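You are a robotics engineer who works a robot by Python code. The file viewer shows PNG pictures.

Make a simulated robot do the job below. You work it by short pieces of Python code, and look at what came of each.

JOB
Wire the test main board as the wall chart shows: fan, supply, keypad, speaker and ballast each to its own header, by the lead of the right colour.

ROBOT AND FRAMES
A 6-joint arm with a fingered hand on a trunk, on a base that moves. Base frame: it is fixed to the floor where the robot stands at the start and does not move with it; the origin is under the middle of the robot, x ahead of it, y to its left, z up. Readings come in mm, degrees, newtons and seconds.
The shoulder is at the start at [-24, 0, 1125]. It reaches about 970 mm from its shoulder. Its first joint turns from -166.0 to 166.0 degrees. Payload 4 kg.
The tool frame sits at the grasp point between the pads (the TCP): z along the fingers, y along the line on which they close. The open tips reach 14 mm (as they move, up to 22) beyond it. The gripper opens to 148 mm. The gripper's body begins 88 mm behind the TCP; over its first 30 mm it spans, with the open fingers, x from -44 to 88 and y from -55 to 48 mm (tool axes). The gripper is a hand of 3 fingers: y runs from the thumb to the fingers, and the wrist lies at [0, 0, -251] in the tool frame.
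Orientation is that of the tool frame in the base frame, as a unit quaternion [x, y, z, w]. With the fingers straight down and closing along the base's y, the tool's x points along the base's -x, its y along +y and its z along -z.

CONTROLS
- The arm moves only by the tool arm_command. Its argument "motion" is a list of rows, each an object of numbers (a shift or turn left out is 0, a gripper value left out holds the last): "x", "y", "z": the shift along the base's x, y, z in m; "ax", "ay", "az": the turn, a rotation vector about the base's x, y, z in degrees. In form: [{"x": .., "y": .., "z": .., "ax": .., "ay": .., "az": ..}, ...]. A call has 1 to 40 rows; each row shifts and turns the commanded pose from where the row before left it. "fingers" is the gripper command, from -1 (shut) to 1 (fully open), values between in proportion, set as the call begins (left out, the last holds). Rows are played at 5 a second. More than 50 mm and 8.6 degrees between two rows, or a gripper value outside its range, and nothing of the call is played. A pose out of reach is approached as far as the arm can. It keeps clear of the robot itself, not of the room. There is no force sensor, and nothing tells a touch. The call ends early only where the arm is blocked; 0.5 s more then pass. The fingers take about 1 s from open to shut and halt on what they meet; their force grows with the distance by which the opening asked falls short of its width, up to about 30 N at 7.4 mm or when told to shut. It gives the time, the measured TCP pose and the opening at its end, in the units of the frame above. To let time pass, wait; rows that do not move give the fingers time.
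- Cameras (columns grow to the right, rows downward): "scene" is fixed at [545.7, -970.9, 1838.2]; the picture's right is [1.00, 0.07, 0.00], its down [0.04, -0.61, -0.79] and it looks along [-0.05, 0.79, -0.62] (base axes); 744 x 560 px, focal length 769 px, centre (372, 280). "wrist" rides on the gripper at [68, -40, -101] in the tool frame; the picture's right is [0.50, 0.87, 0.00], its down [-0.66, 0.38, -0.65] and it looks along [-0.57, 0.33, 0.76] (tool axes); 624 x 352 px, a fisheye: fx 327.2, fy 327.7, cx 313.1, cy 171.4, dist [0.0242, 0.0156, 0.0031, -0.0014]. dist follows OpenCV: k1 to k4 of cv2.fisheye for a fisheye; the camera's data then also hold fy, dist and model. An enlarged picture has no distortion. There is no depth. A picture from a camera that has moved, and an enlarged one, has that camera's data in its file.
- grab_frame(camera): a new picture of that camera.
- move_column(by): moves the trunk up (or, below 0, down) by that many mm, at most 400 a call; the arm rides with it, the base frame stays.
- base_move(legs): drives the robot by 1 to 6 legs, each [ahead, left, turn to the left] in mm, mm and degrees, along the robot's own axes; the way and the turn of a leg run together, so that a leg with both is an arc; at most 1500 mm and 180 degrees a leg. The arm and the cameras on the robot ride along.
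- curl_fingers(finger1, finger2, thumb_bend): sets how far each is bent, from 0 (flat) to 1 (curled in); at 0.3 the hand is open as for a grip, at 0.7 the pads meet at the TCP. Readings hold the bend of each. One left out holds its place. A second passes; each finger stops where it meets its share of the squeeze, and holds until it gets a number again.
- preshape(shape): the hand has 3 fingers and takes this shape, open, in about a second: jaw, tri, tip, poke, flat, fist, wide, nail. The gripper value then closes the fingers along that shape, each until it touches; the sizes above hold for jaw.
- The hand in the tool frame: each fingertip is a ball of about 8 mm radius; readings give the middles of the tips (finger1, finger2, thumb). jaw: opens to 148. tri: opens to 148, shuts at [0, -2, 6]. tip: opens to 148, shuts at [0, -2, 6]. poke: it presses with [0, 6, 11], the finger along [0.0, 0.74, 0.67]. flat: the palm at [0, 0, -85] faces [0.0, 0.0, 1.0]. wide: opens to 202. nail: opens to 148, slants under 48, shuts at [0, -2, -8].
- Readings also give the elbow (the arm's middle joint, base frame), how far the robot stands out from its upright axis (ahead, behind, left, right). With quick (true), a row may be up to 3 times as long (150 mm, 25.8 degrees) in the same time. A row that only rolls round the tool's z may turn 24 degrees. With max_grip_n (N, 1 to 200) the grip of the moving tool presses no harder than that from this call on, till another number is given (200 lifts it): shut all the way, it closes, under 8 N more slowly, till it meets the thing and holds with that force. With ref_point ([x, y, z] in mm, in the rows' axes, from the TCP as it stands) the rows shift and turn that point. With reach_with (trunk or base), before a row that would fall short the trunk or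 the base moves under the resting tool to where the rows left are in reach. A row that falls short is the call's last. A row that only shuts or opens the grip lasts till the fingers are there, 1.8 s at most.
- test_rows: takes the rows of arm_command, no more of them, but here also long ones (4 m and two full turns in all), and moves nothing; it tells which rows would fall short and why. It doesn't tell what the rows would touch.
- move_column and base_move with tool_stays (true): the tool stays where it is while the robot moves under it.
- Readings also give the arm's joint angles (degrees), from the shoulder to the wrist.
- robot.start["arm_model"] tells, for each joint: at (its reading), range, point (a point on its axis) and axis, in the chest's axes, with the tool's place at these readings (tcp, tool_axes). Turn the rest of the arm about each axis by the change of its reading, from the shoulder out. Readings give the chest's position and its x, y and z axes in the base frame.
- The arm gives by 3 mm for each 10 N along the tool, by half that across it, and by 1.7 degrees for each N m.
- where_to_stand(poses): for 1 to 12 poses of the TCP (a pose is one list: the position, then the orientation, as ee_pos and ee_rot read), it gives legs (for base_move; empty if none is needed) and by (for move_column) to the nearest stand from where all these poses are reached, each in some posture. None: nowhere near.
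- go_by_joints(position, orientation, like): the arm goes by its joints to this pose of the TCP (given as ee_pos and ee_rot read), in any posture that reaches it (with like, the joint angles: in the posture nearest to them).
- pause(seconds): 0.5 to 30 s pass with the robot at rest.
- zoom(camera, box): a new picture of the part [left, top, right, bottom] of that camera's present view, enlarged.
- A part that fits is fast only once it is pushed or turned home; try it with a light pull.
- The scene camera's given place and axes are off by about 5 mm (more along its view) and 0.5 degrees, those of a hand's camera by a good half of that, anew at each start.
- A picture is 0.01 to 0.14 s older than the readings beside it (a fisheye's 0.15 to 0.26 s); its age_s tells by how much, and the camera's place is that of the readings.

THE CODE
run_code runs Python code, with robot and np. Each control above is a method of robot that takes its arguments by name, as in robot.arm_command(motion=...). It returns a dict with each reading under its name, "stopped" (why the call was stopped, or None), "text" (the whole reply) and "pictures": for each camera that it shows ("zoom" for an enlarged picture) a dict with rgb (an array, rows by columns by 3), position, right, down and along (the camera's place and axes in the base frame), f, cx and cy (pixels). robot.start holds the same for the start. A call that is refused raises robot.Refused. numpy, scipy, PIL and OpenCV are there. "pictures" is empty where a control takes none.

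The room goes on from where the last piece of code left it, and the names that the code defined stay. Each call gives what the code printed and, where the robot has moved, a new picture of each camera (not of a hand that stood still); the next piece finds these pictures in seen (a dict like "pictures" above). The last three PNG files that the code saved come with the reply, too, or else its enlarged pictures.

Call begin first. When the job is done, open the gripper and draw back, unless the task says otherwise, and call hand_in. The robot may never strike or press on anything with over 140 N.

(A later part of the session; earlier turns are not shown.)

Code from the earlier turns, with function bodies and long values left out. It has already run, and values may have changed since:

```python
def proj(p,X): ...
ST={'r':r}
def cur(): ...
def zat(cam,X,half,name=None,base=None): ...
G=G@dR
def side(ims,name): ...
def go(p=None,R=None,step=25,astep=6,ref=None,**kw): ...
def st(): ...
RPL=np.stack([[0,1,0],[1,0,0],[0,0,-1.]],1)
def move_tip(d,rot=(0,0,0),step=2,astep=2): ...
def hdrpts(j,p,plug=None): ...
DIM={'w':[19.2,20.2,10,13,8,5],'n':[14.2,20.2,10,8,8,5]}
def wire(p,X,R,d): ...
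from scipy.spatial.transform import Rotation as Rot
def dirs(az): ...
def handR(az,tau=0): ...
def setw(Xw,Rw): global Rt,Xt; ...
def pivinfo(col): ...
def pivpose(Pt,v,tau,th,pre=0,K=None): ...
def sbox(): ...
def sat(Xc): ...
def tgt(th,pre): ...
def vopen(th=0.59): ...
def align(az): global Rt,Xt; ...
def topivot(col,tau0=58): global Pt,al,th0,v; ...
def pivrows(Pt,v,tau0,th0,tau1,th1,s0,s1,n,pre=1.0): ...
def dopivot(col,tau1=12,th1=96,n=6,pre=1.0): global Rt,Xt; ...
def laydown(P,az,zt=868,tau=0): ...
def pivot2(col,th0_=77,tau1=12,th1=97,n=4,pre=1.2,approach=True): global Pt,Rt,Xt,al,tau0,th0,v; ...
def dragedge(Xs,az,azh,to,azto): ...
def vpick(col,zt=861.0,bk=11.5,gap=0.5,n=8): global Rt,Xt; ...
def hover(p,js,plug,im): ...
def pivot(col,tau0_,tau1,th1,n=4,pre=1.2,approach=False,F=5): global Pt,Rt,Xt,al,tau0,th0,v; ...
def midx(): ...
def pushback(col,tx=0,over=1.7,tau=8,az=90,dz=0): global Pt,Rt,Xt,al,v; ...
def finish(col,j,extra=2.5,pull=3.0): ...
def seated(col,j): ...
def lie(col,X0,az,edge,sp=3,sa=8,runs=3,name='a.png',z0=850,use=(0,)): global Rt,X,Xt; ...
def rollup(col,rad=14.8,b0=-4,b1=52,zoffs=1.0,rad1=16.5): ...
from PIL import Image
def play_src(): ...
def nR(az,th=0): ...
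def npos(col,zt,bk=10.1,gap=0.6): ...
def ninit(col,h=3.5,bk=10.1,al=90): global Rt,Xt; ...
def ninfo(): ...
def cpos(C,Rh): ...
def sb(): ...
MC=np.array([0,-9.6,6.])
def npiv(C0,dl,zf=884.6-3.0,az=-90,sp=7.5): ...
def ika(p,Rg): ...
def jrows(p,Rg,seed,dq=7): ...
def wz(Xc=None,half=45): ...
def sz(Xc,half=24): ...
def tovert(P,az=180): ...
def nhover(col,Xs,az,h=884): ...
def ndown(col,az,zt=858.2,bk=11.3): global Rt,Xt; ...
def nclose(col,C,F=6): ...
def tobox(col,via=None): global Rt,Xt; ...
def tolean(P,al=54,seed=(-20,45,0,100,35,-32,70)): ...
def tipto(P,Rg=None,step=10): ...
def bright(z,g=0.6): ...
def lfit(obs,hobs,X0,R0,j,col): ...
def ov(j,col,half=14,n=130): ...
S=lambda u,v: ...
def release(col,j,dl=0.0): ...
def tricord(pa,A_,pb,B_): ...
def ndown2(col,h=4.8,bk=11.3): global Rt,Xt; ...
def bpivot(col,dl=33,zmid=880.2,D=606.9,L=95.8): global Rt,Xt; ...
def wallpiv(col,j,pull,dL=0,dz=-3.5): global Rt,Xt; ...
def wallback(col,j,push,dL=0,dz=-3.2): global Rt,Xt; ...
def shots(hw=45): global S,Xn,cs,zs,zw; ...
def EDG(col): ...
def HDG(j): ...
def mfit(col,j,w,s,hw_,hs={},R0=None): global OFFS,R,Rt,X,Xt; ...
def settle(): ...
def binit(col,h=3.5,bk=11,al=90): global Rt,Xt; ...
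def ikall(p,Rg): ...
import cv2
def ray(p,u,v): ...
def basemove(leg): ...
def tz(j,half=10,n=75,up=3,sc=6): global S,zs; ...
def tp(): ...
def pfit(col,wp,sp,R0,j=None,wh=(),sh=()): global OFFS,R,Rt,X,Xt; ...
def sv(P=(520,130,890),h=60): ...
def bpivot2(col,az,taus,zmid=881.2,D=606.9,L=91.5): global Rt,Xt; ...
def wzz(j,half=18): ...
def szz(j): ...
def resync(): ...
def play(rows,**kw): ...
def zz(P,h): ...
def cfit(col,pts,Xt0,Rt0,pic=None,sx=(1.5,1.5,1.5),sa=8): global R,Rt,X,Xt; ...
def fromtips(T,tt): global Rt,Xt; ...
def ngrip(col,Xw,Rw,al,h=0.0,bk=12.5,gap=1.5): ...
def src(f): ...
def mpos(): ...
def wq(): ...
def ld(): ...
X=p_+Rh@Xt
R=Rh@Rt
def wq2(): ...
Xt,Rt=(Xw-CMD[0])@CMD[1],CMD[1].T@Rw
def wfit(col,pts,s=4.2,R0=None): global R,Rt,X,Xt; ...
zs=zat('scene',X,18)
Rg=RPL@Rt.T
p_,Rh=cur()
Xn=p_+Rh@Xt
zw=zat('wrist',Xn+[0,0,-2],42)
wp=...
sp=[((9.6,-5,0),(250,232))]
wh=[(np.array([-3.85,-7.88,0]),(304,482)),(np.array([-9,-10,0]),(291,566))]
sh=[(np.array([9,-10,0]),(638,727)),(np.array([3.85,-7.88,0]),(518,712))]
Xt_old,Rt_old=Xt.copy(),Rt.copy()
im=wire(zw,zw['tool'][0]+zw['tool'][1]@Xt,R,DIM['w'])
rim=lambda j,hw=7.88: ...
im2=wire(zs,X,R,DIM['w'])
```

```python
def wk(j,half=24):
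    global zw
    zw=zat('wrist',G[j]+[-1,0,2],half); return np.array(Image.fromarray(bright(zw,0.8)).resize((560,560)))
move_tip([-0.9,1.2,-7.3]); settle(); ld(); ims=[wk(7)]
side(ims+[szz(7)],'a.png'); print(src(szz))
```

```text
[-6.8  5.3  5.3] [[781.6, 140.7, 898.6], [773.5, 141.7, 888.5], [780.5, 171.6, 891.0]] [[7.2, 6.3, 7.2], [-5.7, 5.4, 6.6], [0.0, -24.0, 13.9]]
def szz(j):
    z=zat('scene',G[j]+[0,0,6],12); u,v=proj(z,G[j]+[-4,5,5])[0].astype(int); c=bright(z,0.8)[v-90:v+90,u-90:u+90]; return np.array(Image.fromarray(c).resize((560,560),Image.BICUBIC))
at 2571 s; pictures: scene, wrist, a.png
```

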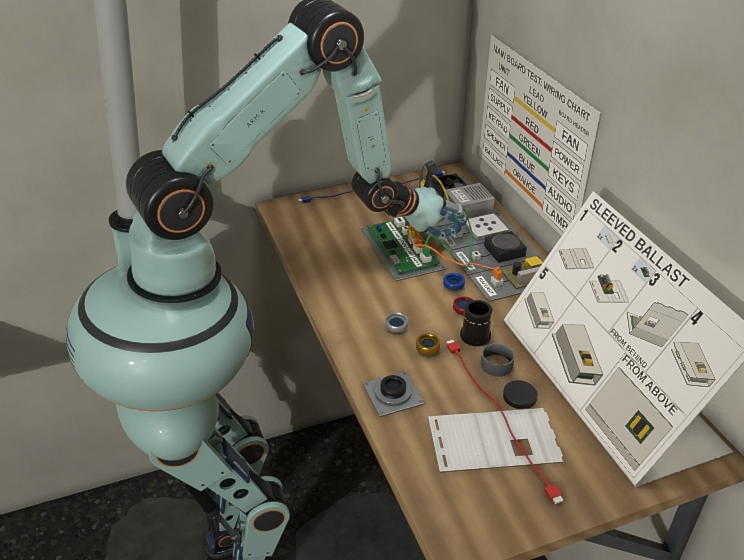

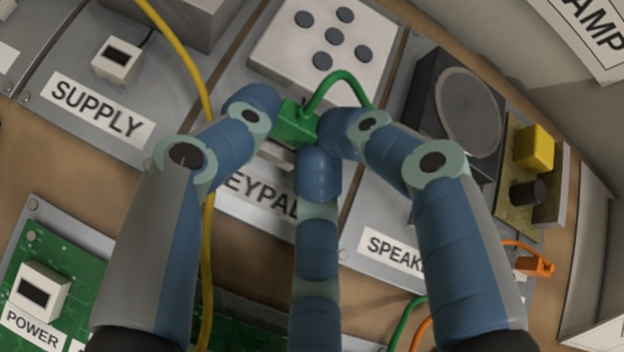

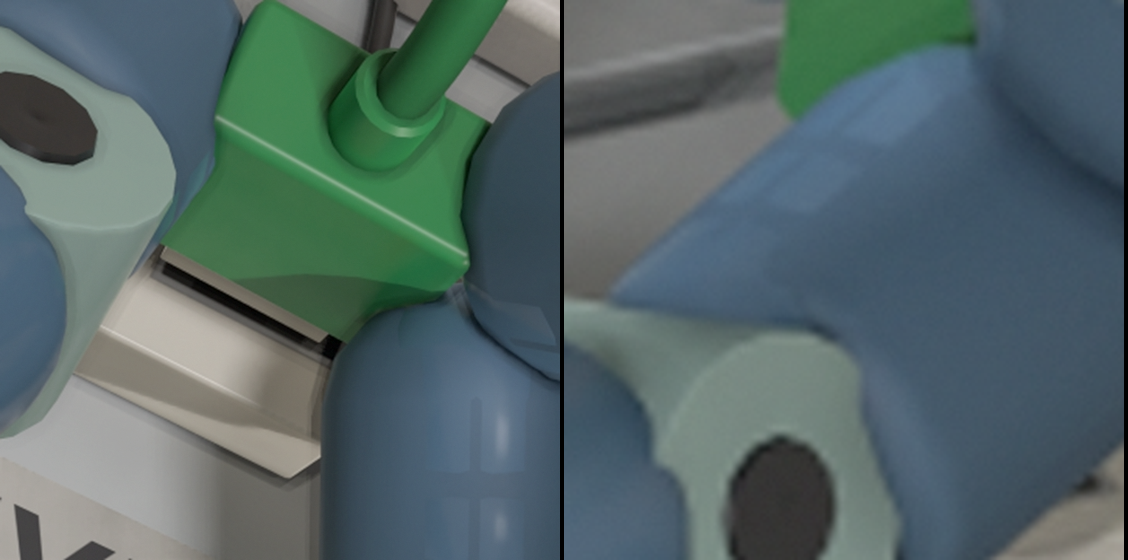

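```python
move_tip([0.9,-1.0,-0.5]); move_tip([0,0,-2]); settle(); ld(); ims=[wk(7)]
side(ims,'a.png')
```

```text
[-5.6  5.2  4. ] [[783.5, 141.1, 897.6], [774.9, 139.9, 885.8], [782.8, 169.9, 887.0]] [[9.4, 4.6, 5.6], [-5.2, 6.0, 5.3], [0.0, -23.3, 14.1]]
at 2573 s; pictures: scene, wrist, a.png
```

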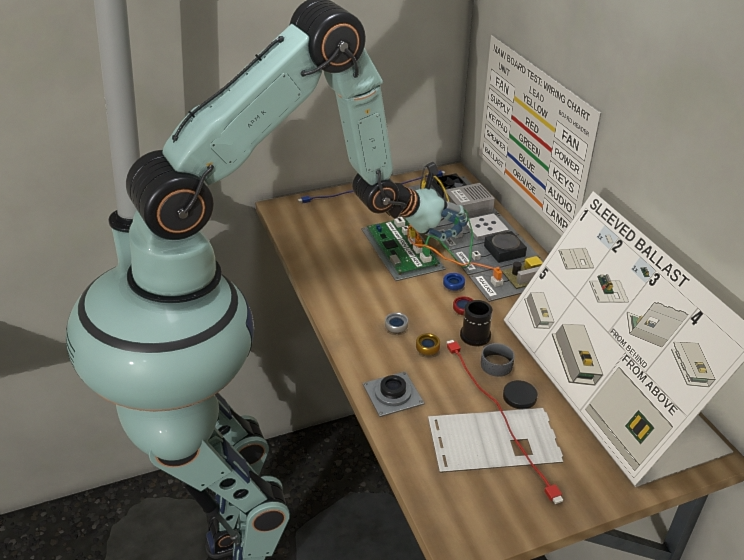

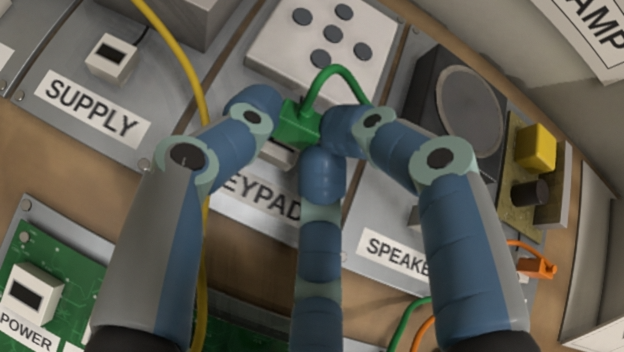

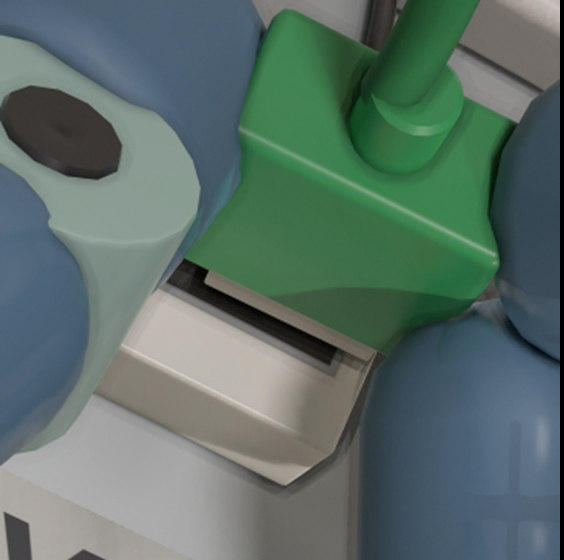

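```python
move_tip([0,0,2.8]); settle(); ld(); ims=[wk(7)]
side(ims+[sv((760,140,890),28)],'a.png')
```

```text
[-4.   4.8  4.5] [[785.3, 142.1, 900.3], [776.3, 140.1, 890.2], [784.4, 170.1, 890.5]] [[9.0, 3.3, 6.2], [-4.4, 5.3, 4.5], [0.1, -24.0, 14.0]]
at 2574 s; pictures: scene, wrist, a.png
```

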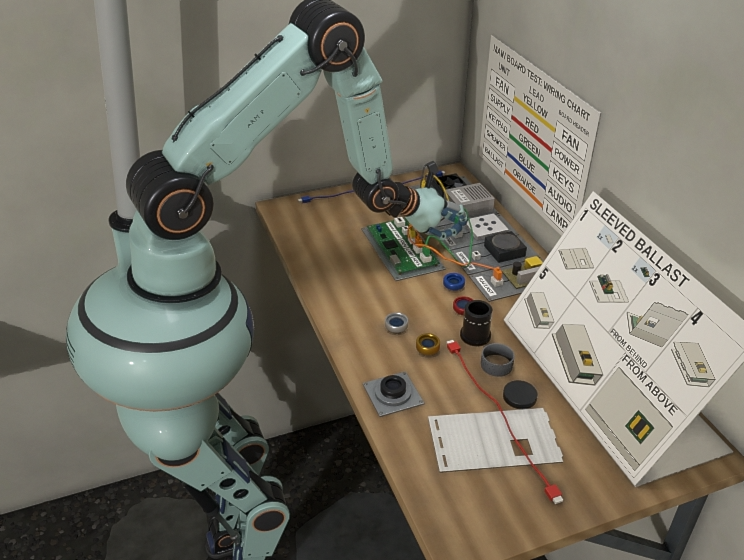

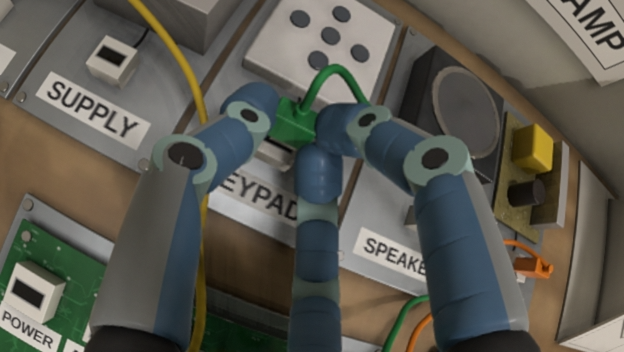

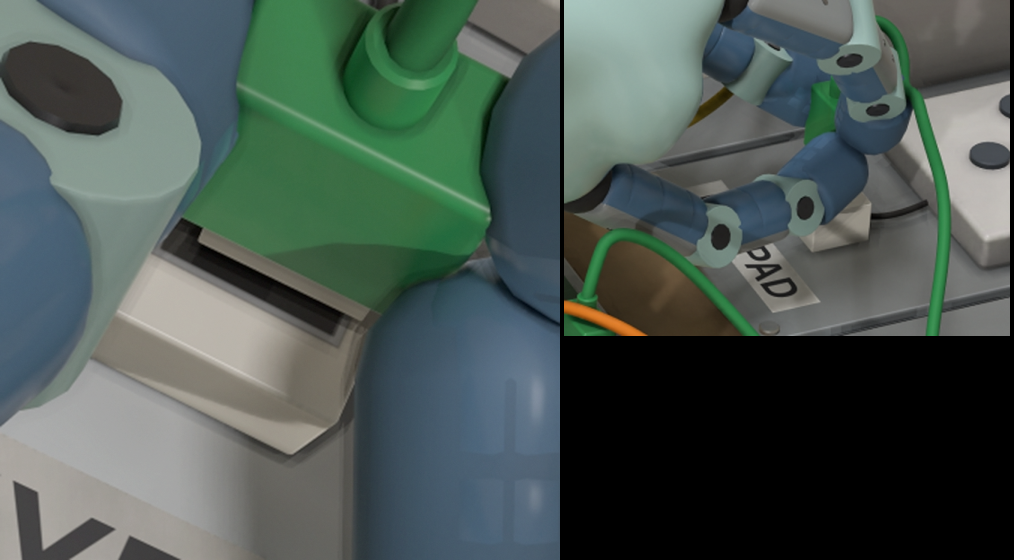

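```python
move_tip([0,0,1.0]); move_tip([-0.3,1.5,0]); settle(); ld(); ims=[wk(7)]
move_tip([0,0,-1.0]); settle(); ld(); ims+=[wk(7)]
side(ims,'a.png')
```

```text
[-5.5  5.3  5.1] [[783.5, 144.1, 901.9], [774.5, 142.1, 891.8], [782.6, 172.2, 892.1]] [[9.0, 3.3, 6.2], [-4.4, 5.3, 4.5], [0.1, -24.0, 14.0]]
[-7.1  4.4  4.2] [[781.9, 143.2, 900.0], [772.8, 141.2, 889.9], [780.9, 171.3, 890.2]] [[9.0, 3.3, 6.2], [-4.4, 5.3, 4.5], [0.1, -24.0, 14.0]]
at 2577 s; pictures: scene, wrist, a.png
```

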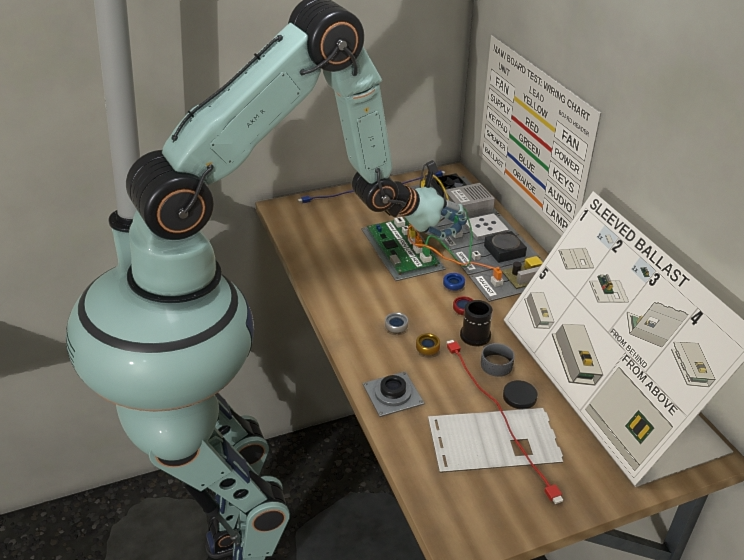

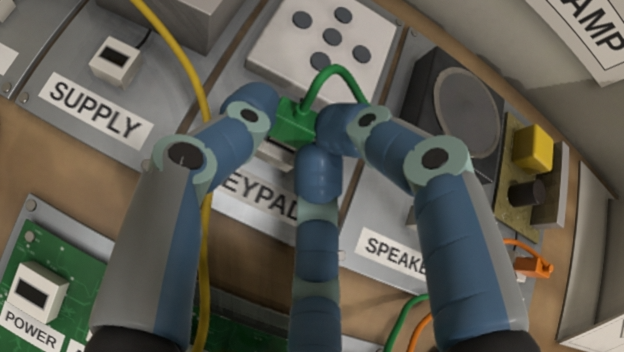

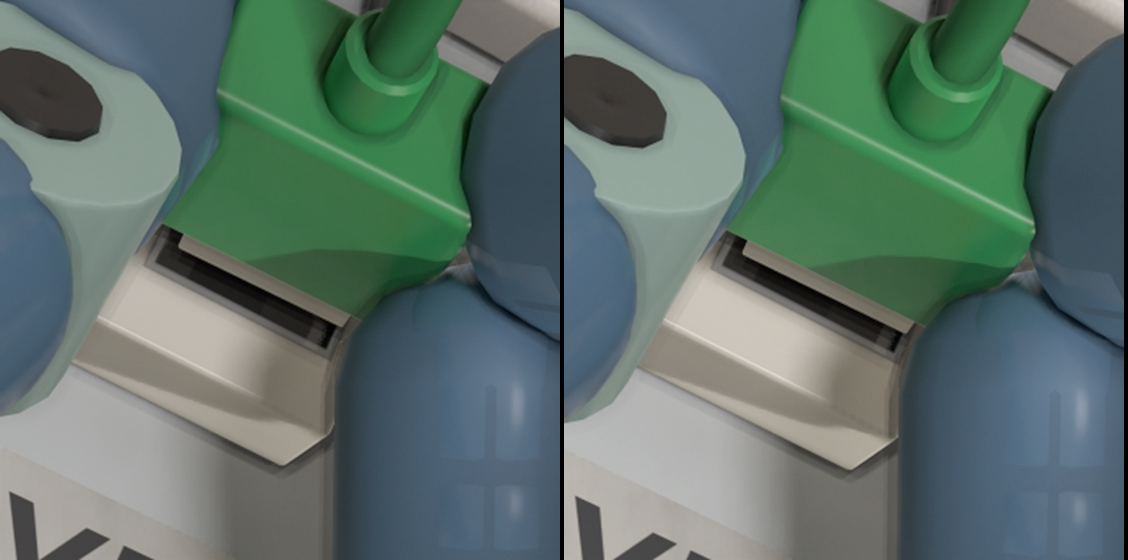

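```python
move_tip([-0.3,0.8,0]); settle(); ld(); ims=[wk(7)]
move_tip([0,0,-1.0]); settle(); ld(); ims+=[wk(7)]
move_tip([0,0,-1.0]); settle(); ld(); ims+=[wk(7)]
side(ims,'a.png')
```

```text
[-6.1  4.9  4.6] [[782.6, 144.5, 900.4], [773.6, 142.6, 890.3], [781.7, 172.6, 890.6]] [[9.0, 3.3, 6.2], [-4.4, 5.3, 4.5], [0.1, -24.0, 14.0]]
[-5.4  4.6  4.5] [[783.3, 144.2, 899.3], [774.3, 142.2, 889.2], [782.4, 172.3, 889.5]] [[9.0, 3.3, 6.2], [-4.4, 5.3, 4.5], [0.1, -24.0, 14.0]]
[-5.7  4.3  6.2] [[783.0, 143.9, 900.0], [773.9, 141.9, 889.9], [782.0, 172.0, 890.2]] [[9.0, 3.3, 6.2], [-4.4, 5.3, 4.5], [0.1, -24.0, 14.0]]
at 2580 s; pictures: scene, wrist, a.png
```

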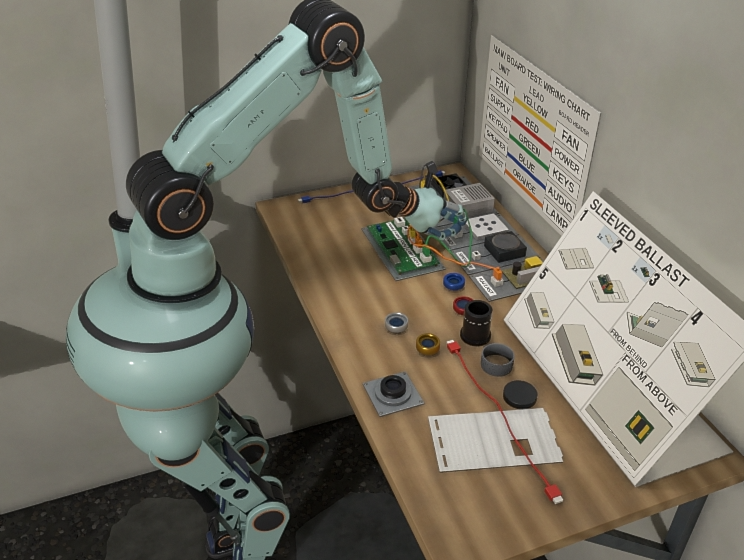

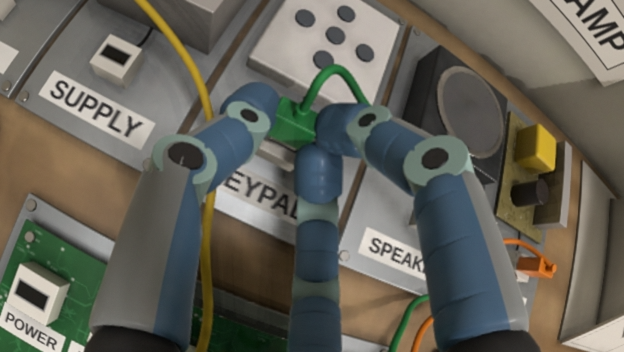

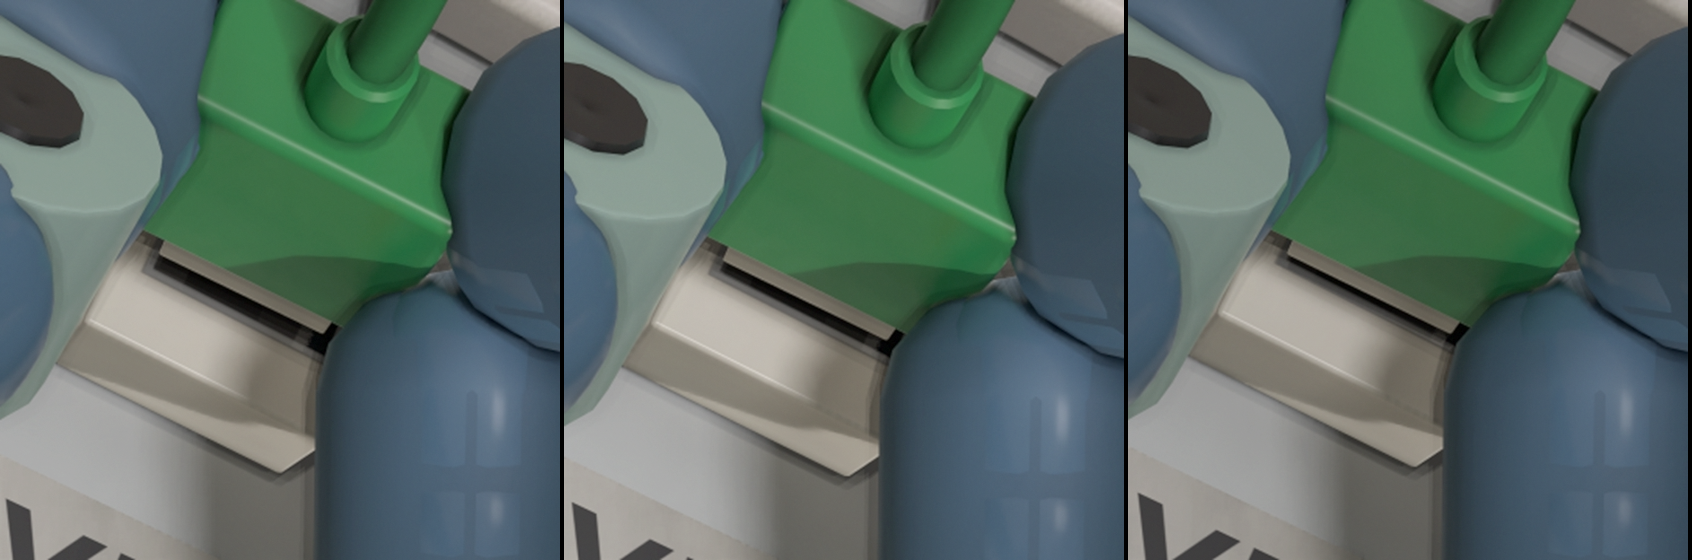

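```python
ims=[]
move_tip([0.3,-0.2,-1.3]); settle(); ld(); ims+=[wk(7)]
move_tip([0.1,0,-1.3]); settle(); ld(); ims+=[wk(7)]
side(ims,'a.png')
```

```text
[-4.8  4.2  3.6] [[784.5, 143.8, 896.0], [775.1, 141.6, 886.0], [783.1, 171.7, 886.3]] [[9.1, 3.2, 6.6], [-4.4, 5.3, 4.5], [0.1, -24.0, 14.0]]
[-5.5  3.8  4. ] [[783.4, 144.2, 895.1], [774.5, 144.1, 885.0], [782.7, 171.3, 885.4]] [[8.8, 2.3, 6.2], [-4.6, 2.4, 4.8], [0.1, -24.0, 14.0]]
at 2585 s; pictures: scene, wrist, a.png
```

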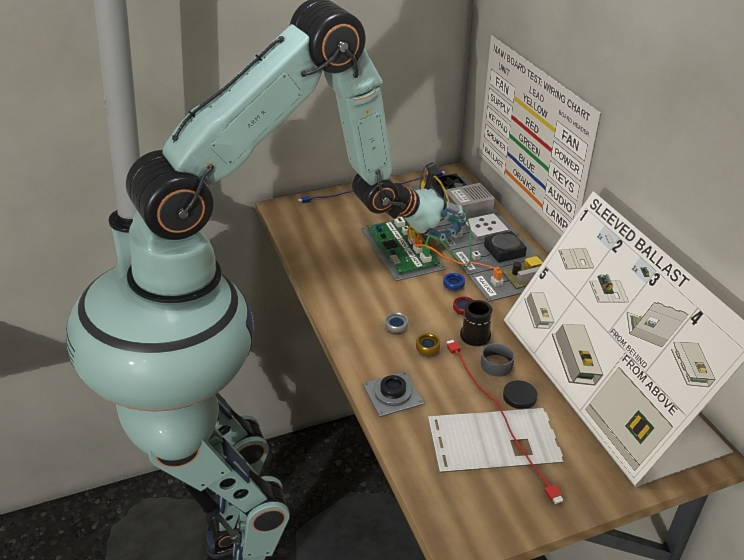

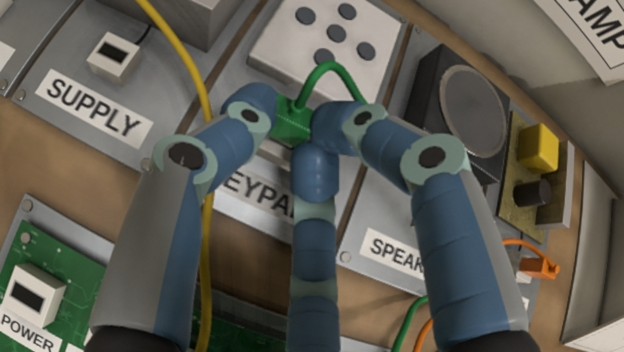

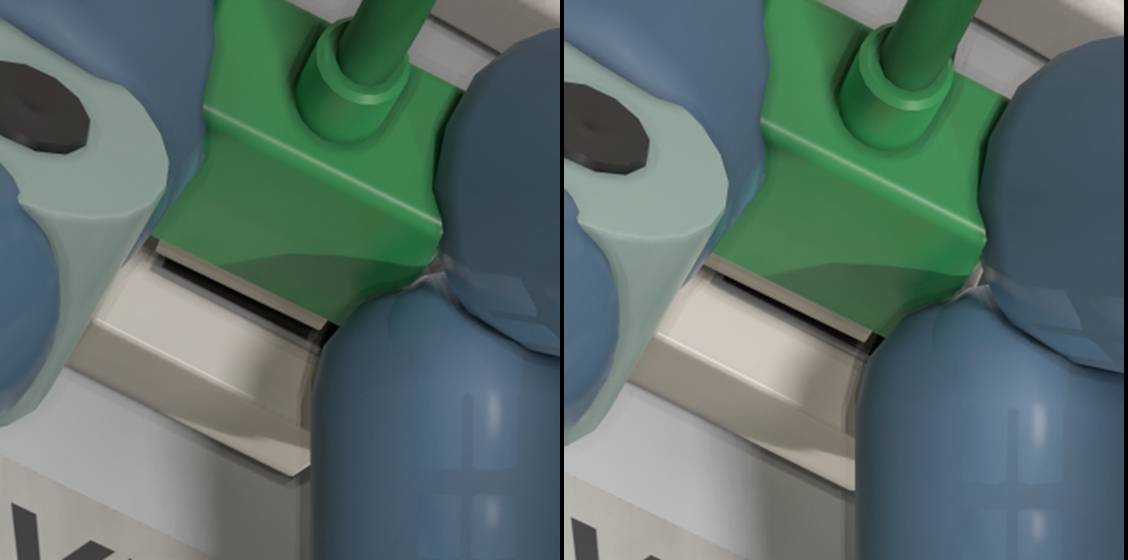

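```python
p_,Rh=cur(); Xn=p_+Rh@Xt; print(Xn-G[7],ST['r']['bend'])
zw=zat('wrist',Xn+[0,0,0],42); Image.fromarray(bright(zw,0.8)).save('a.png')
im,P=tz(7,half=14,n=150,up=14,sc=3); Image.fromarray(im).save('b.png')
```

```text
[0.7 1.9 3.6] [0.7, 0.71, 0.7]
at 2585 s; pictures: a.png, b.png
```

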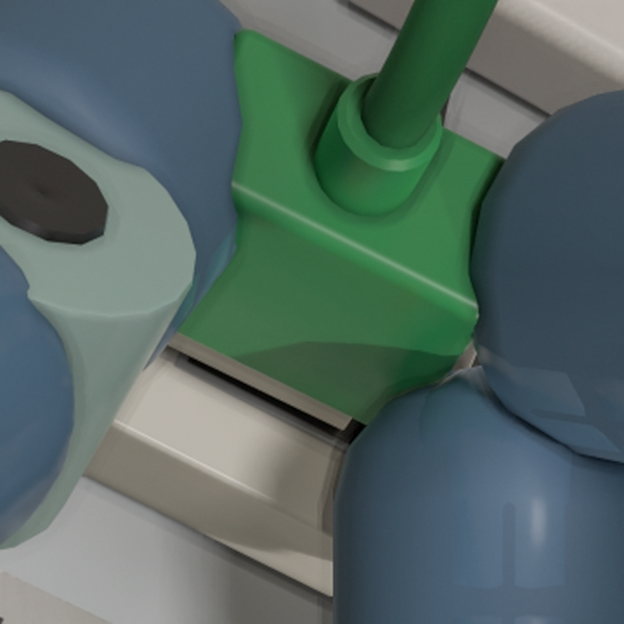

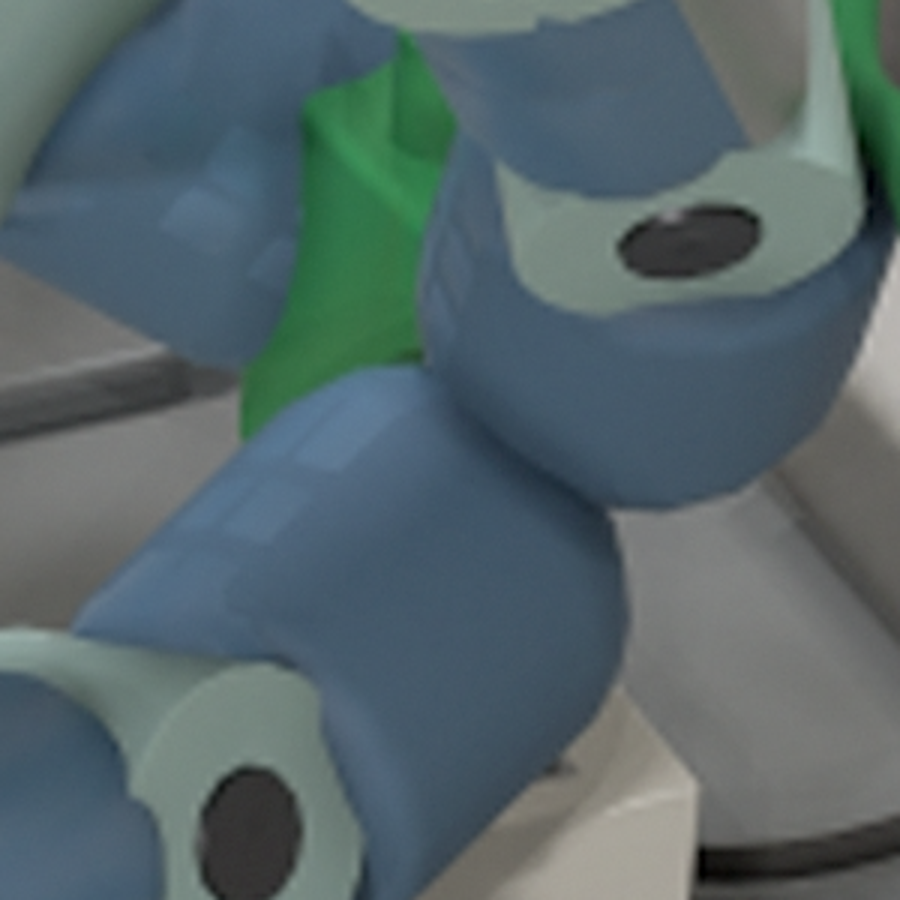

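```python
wp=[((9.6,-5,-20.2),(205,170)),((-9.6,-5,-20.2),(488,318)),((6.5,-2.5,8),(165,343)),((-6.5,-2.5,8),(343,429))]
sp=[((9.6,-5,0),(234,432)),((9.6,-5,-20.2),(290,92))]
wh=[(np.array([-3.2,7.2,0]),(184,357)),(np.array([-9,10,0]),(108,420))]
sh=[(np.array([9,-10,0]),(698,785))]
pfit('green',wp,sp,Rh@Rt,7,wh,sh); ninfo()
im=wire(zw,zw['tool'][0]+zw['tool'][1]@Xt,R,DIM['w'])
im2=wire(zs,X,R,DIM['w']); cv2.polylines(im2,[proj(zs,rim(7)).round().astype(np.int32)],True,(255,255,0),1)
side([im,im2],'a.png')
print(P(G[7]+[-5,9.6,8]),P(G[7]+[-5,9.6,10]),P(G[7]+[-5,11.6,8]),P(G[7]+[-5,9.6,28.2]))
```

```text
res [-2.8 -1.4  4.   1.6 -0.7 -0.6 -0.8  0.1  0.8  3.3 -0.6 -2.4  0.1  1.1  0.3 -1.  -0.1 -1.1] cam [-0.  -0.7  3.6  0.1  0.1  0.2]
X [783.4 157.9 875.3] tips [[-15.7, -2.0, -23.1], [-15.3, -10.2, -12.5], [11.8, -2.3, -14.7]] alpha 58.6
err (array([ 0. ,  2.5, -0.5]), array([-2.8,  3.8, -0.4]))
tips in plug (nominal) [[-18.1, -2.6, -21.9], [-17.3, -10.6, -9.1], [10.8, -8.7, -18.5]] alpha 58.6 x in tool [-0.1 -1.   0.1]
[258. 473.] [261. 437.] [239. 451.] [288. 111.]
at 2585 s; pictures: a.png
```

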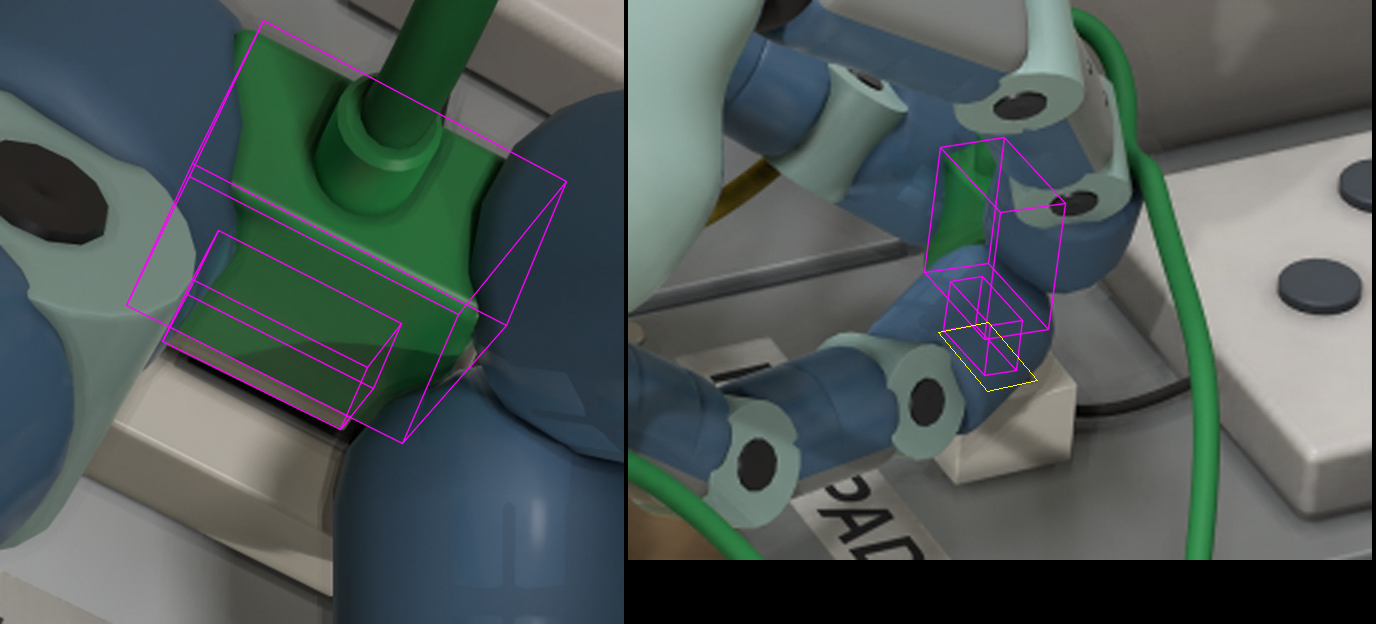

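```python
ims=[]
for i in range(3):
    move_tip([0.1,-0.9,0]); settle(); ld(); ims+=[wk(7)]
side(ims,'a.png')
```

```text
[-5.6  4.7  4. ] [[783.4, 144.2, 895.1], [773.8, 144.1, 884.7], [782.7, 171.3, 885.4]] [[8.8, 2.3, 6.2], [-5.3, 2.4, 4.4], [0.1, -24.0, 14.0]]
[-5.6  5.5  4.6] [[783.5, 144.1, 895.7], [774.4, 142.4, 886.9], [782.8, 171.2, 886.0]] [[8.8, 2.3, 6.2], [-3.6, 4.0, 3.7], [0.1, -24.0, 14.0]]
[-6.8  4.7  3.7] [[782.4, 142.4, 894.8], [773.3, 140.6, 886.0], [781.6, 169.5, 885.1]] [[8.8, 2.3, 6.2], [-3.6, 4.0, 3.7], [0.1, -24.0, 14.0]]
at 2591 s; pictures: scene, wrist, a.png
```

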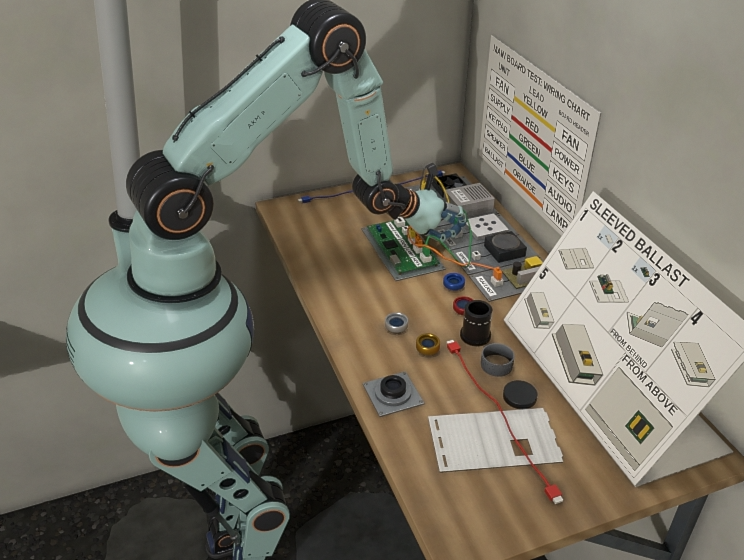

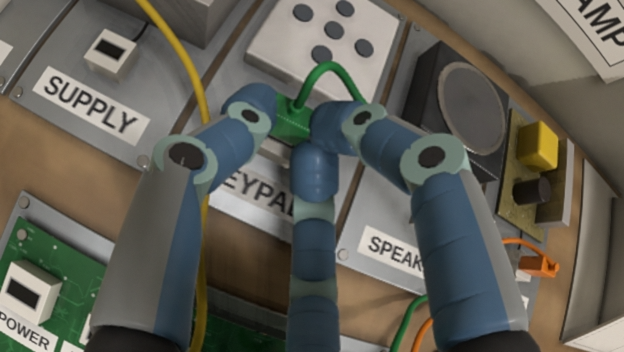

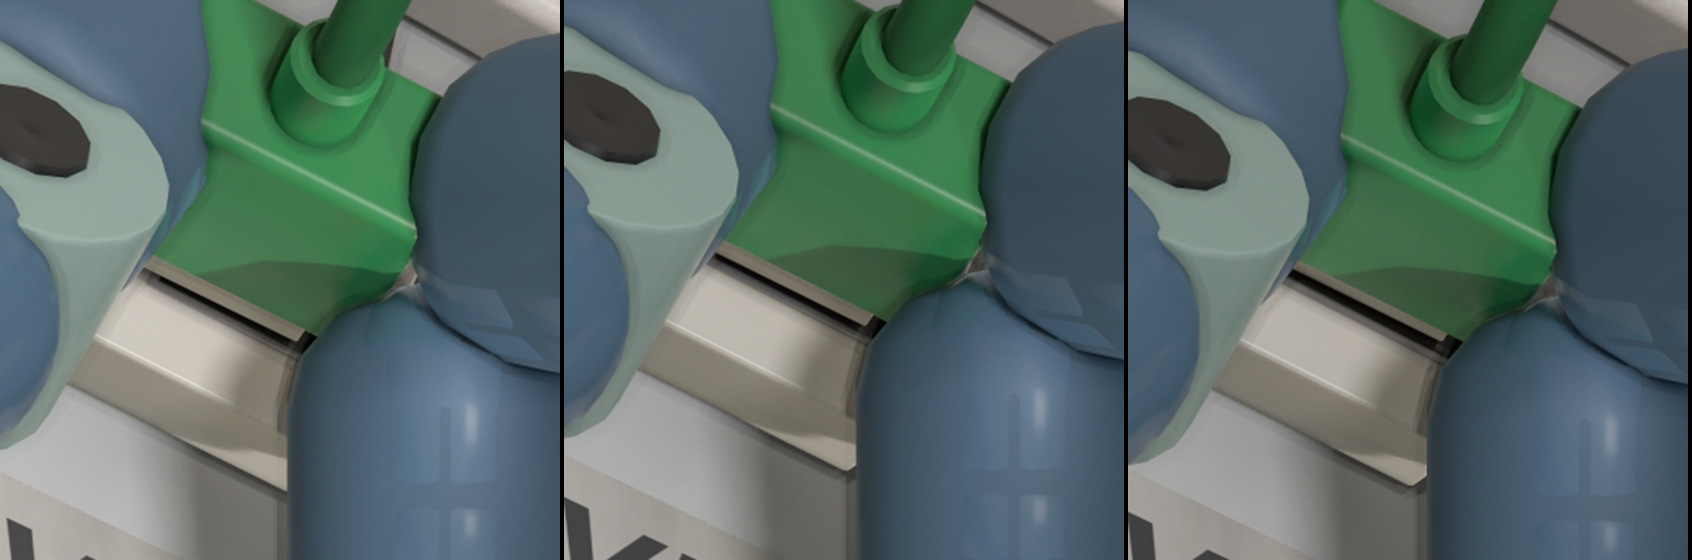

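```python
ims=[]; ims2=[]
for i in range(2):
    move_tip([0,0,-1.5]); settle(); ld(); ims+=[wk(7)]; ims2+=[ov(7,'green',n=170)]
side(ims,'a.png'); side(ims2,'b.png')
```

```text
[-5.7  5.4  4.8] [[783.4, 145.0, 895.0], [774.3, 141.3, 885.6], [782.7, 170.1, 884.7]] [[9.3, 0.3, 6.0], [-3.6, 4.0, 3.7], [0.1, -24.0, 14.0]]
[-6.5  4.3  6.1] [[782.7, 143.9, 894.8], [773.6, 140.2, 885.4], [782.0, 169.0, 884.5]] [[9.3, 0.3, 6.0], [-3.6, 4.0, 3.7], [0.1, -24.0, 14.0]]
at 2593 s; pictures: scene, wrist, a.png, b.png
```

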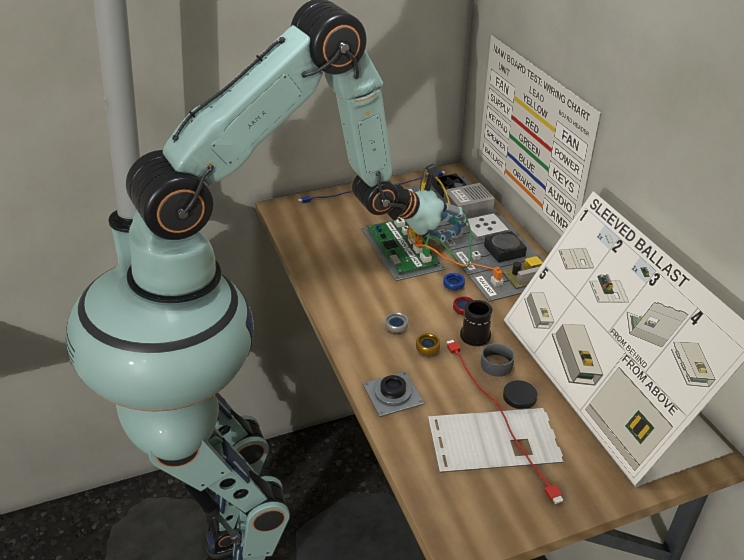

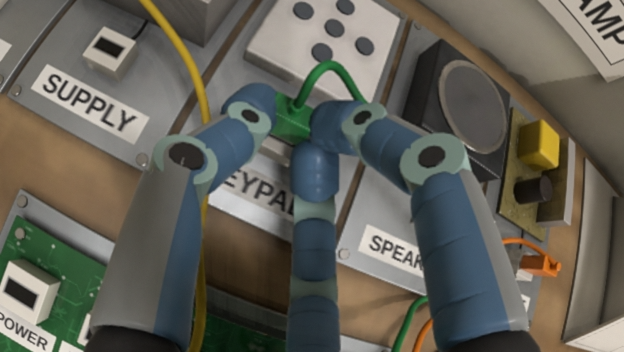

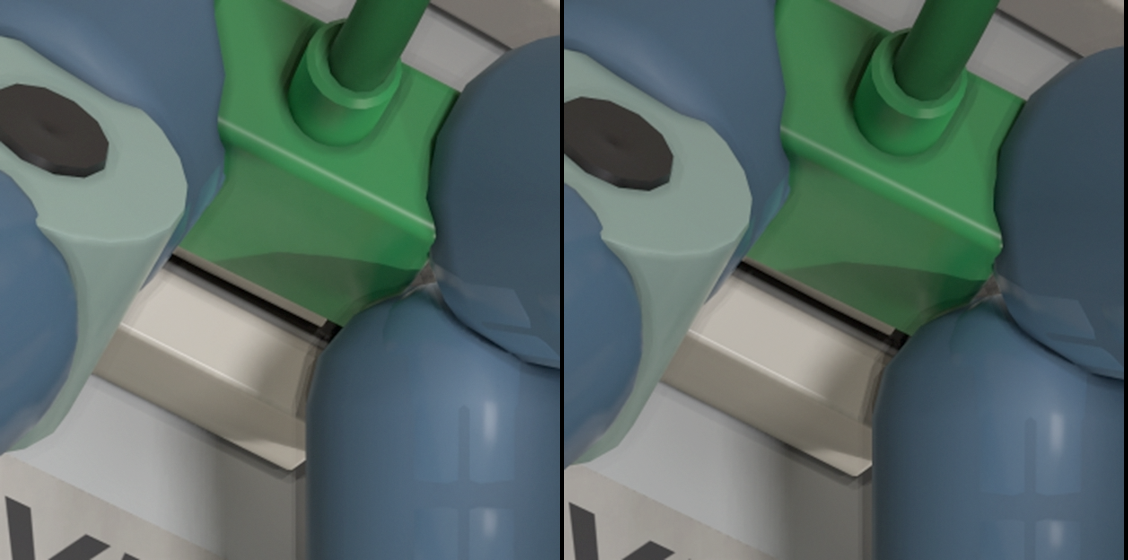

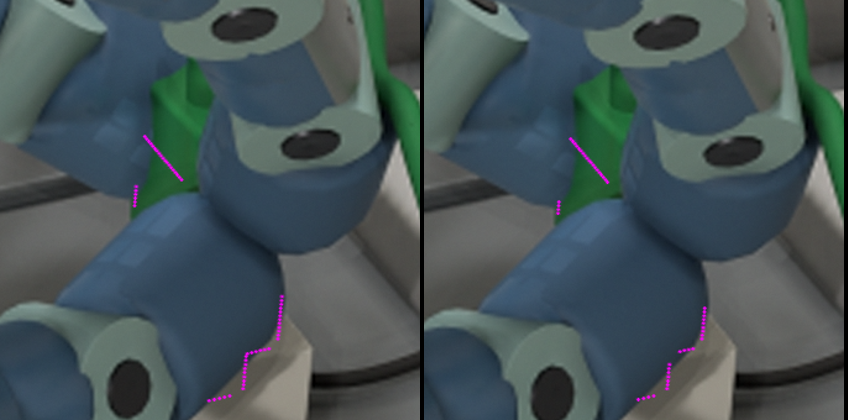

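```python
ims=[]; ims2=[]
for i in range(3):
    move_tip([0,0,-1.5]); settle(); ld(); ims+=[wk(7)]; ims2+=[ov(7,'green',n=170)]
side(ims,'a.png'); side(ims2+[sv((690,120,900),30)],'b.png')
```

```text
[-6.1  3.4  6.4] [[783.1, 143.1, 893.7], [774.0, 139.3, 884.2], [782.4, 168.2, 883.3]] [[9.3, 0.3, 6.0], [-3.6, 4.0, 3.7], [0.1, -24.0, 14.0]]
[-6.1  3.9  6.1] [[783.1, 143.5, 891.8], [774.2, 140.8, 882.6], [782.4, 168.6, 881.5]] [[9.3, 0.3, 6.0], [-3.3, 3.0, 3.9], [0.1, -24.0, 14.0]]
[-6.1  5.4  7.1] [[783.9, 144.3, 892.0], [774.3, 142.3, 882.1], [782.4, 170.2, 881.0]] [[10.3, 1.0, 6.2], [-3.3, 3.0, 3.9], [0.1, -24.0, 14.0]]
at 2599 s; pictures: scene, wrist, a.png, b.png
```

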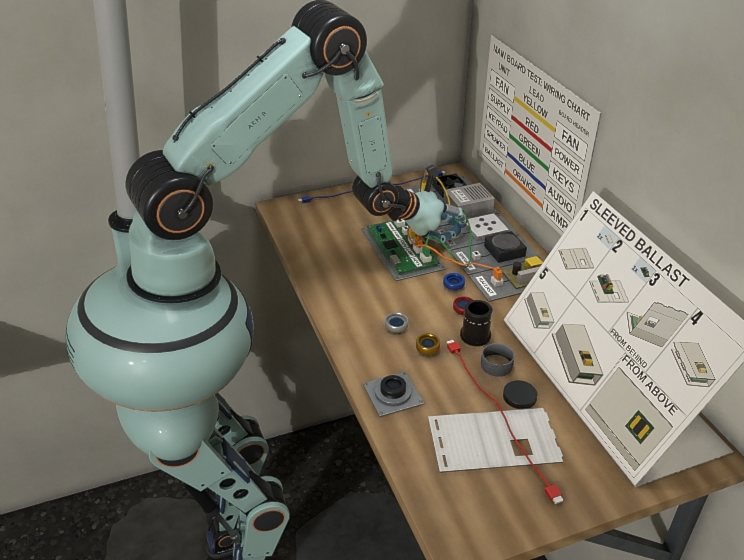

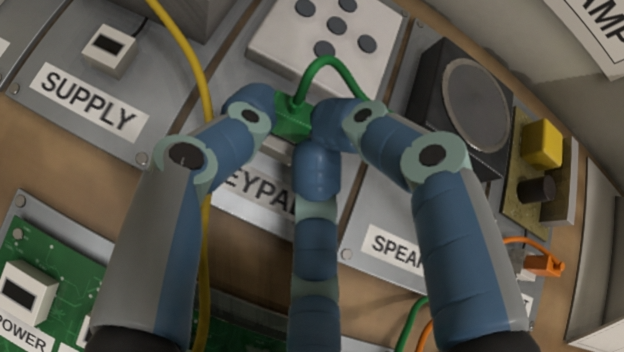

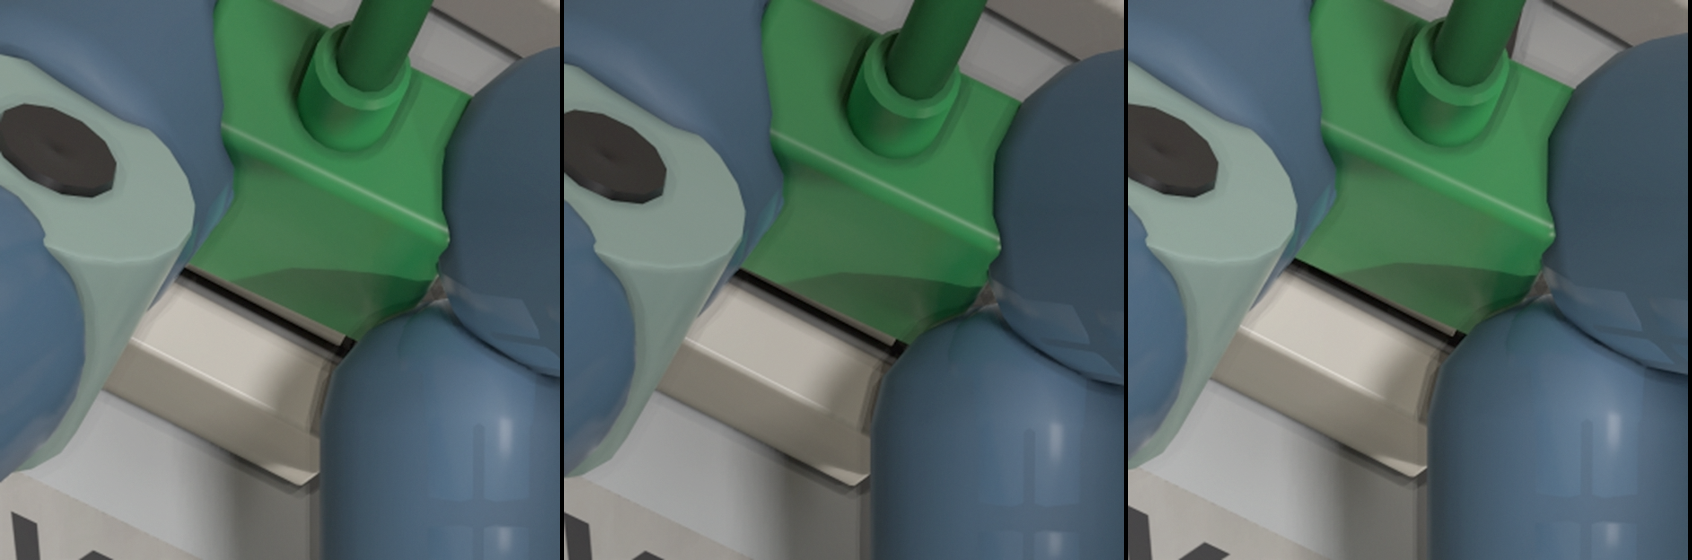

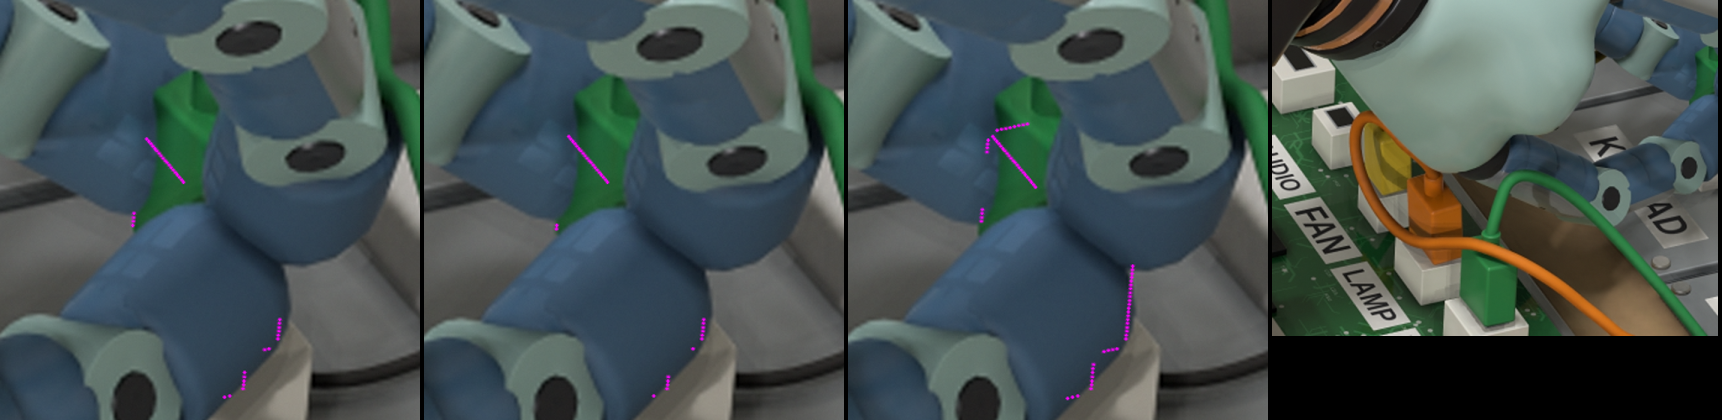

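```python
ims=[]; ims2=[]
for i in range(2):
    move_tip([0,0,-1.5]); settle(); ld(); ims+=[wk(7)]; ims2+=[ov(7,'green',n=170)]
side(ims,'a.png'); side(ims2+[sv((690,120,900),30)],'b.png')
```

```text
[-4.9  4.5  7.6] [[785.1, 143.5, 891.0], [774.4, 141.4, 882.5], [783.5, 169.3, 880.0]] [[10.3, 1.0, 6.2], [-2.8, 2.9, 2.3], [0.1, -24.0, 14.0]]
[-6.1  4.8  8.8] [[783.9, 143.7, 890.7], [773.9, 141.3, 882.8], [782.3, 169.5, 879.7]] [[10.3, 1.0, 6.2], [-1.9, 3.2, 2.5], [0.1, -24.0, 14.0]]
at 2602 s; pictures: scene, wrist, a.png, b.png
```

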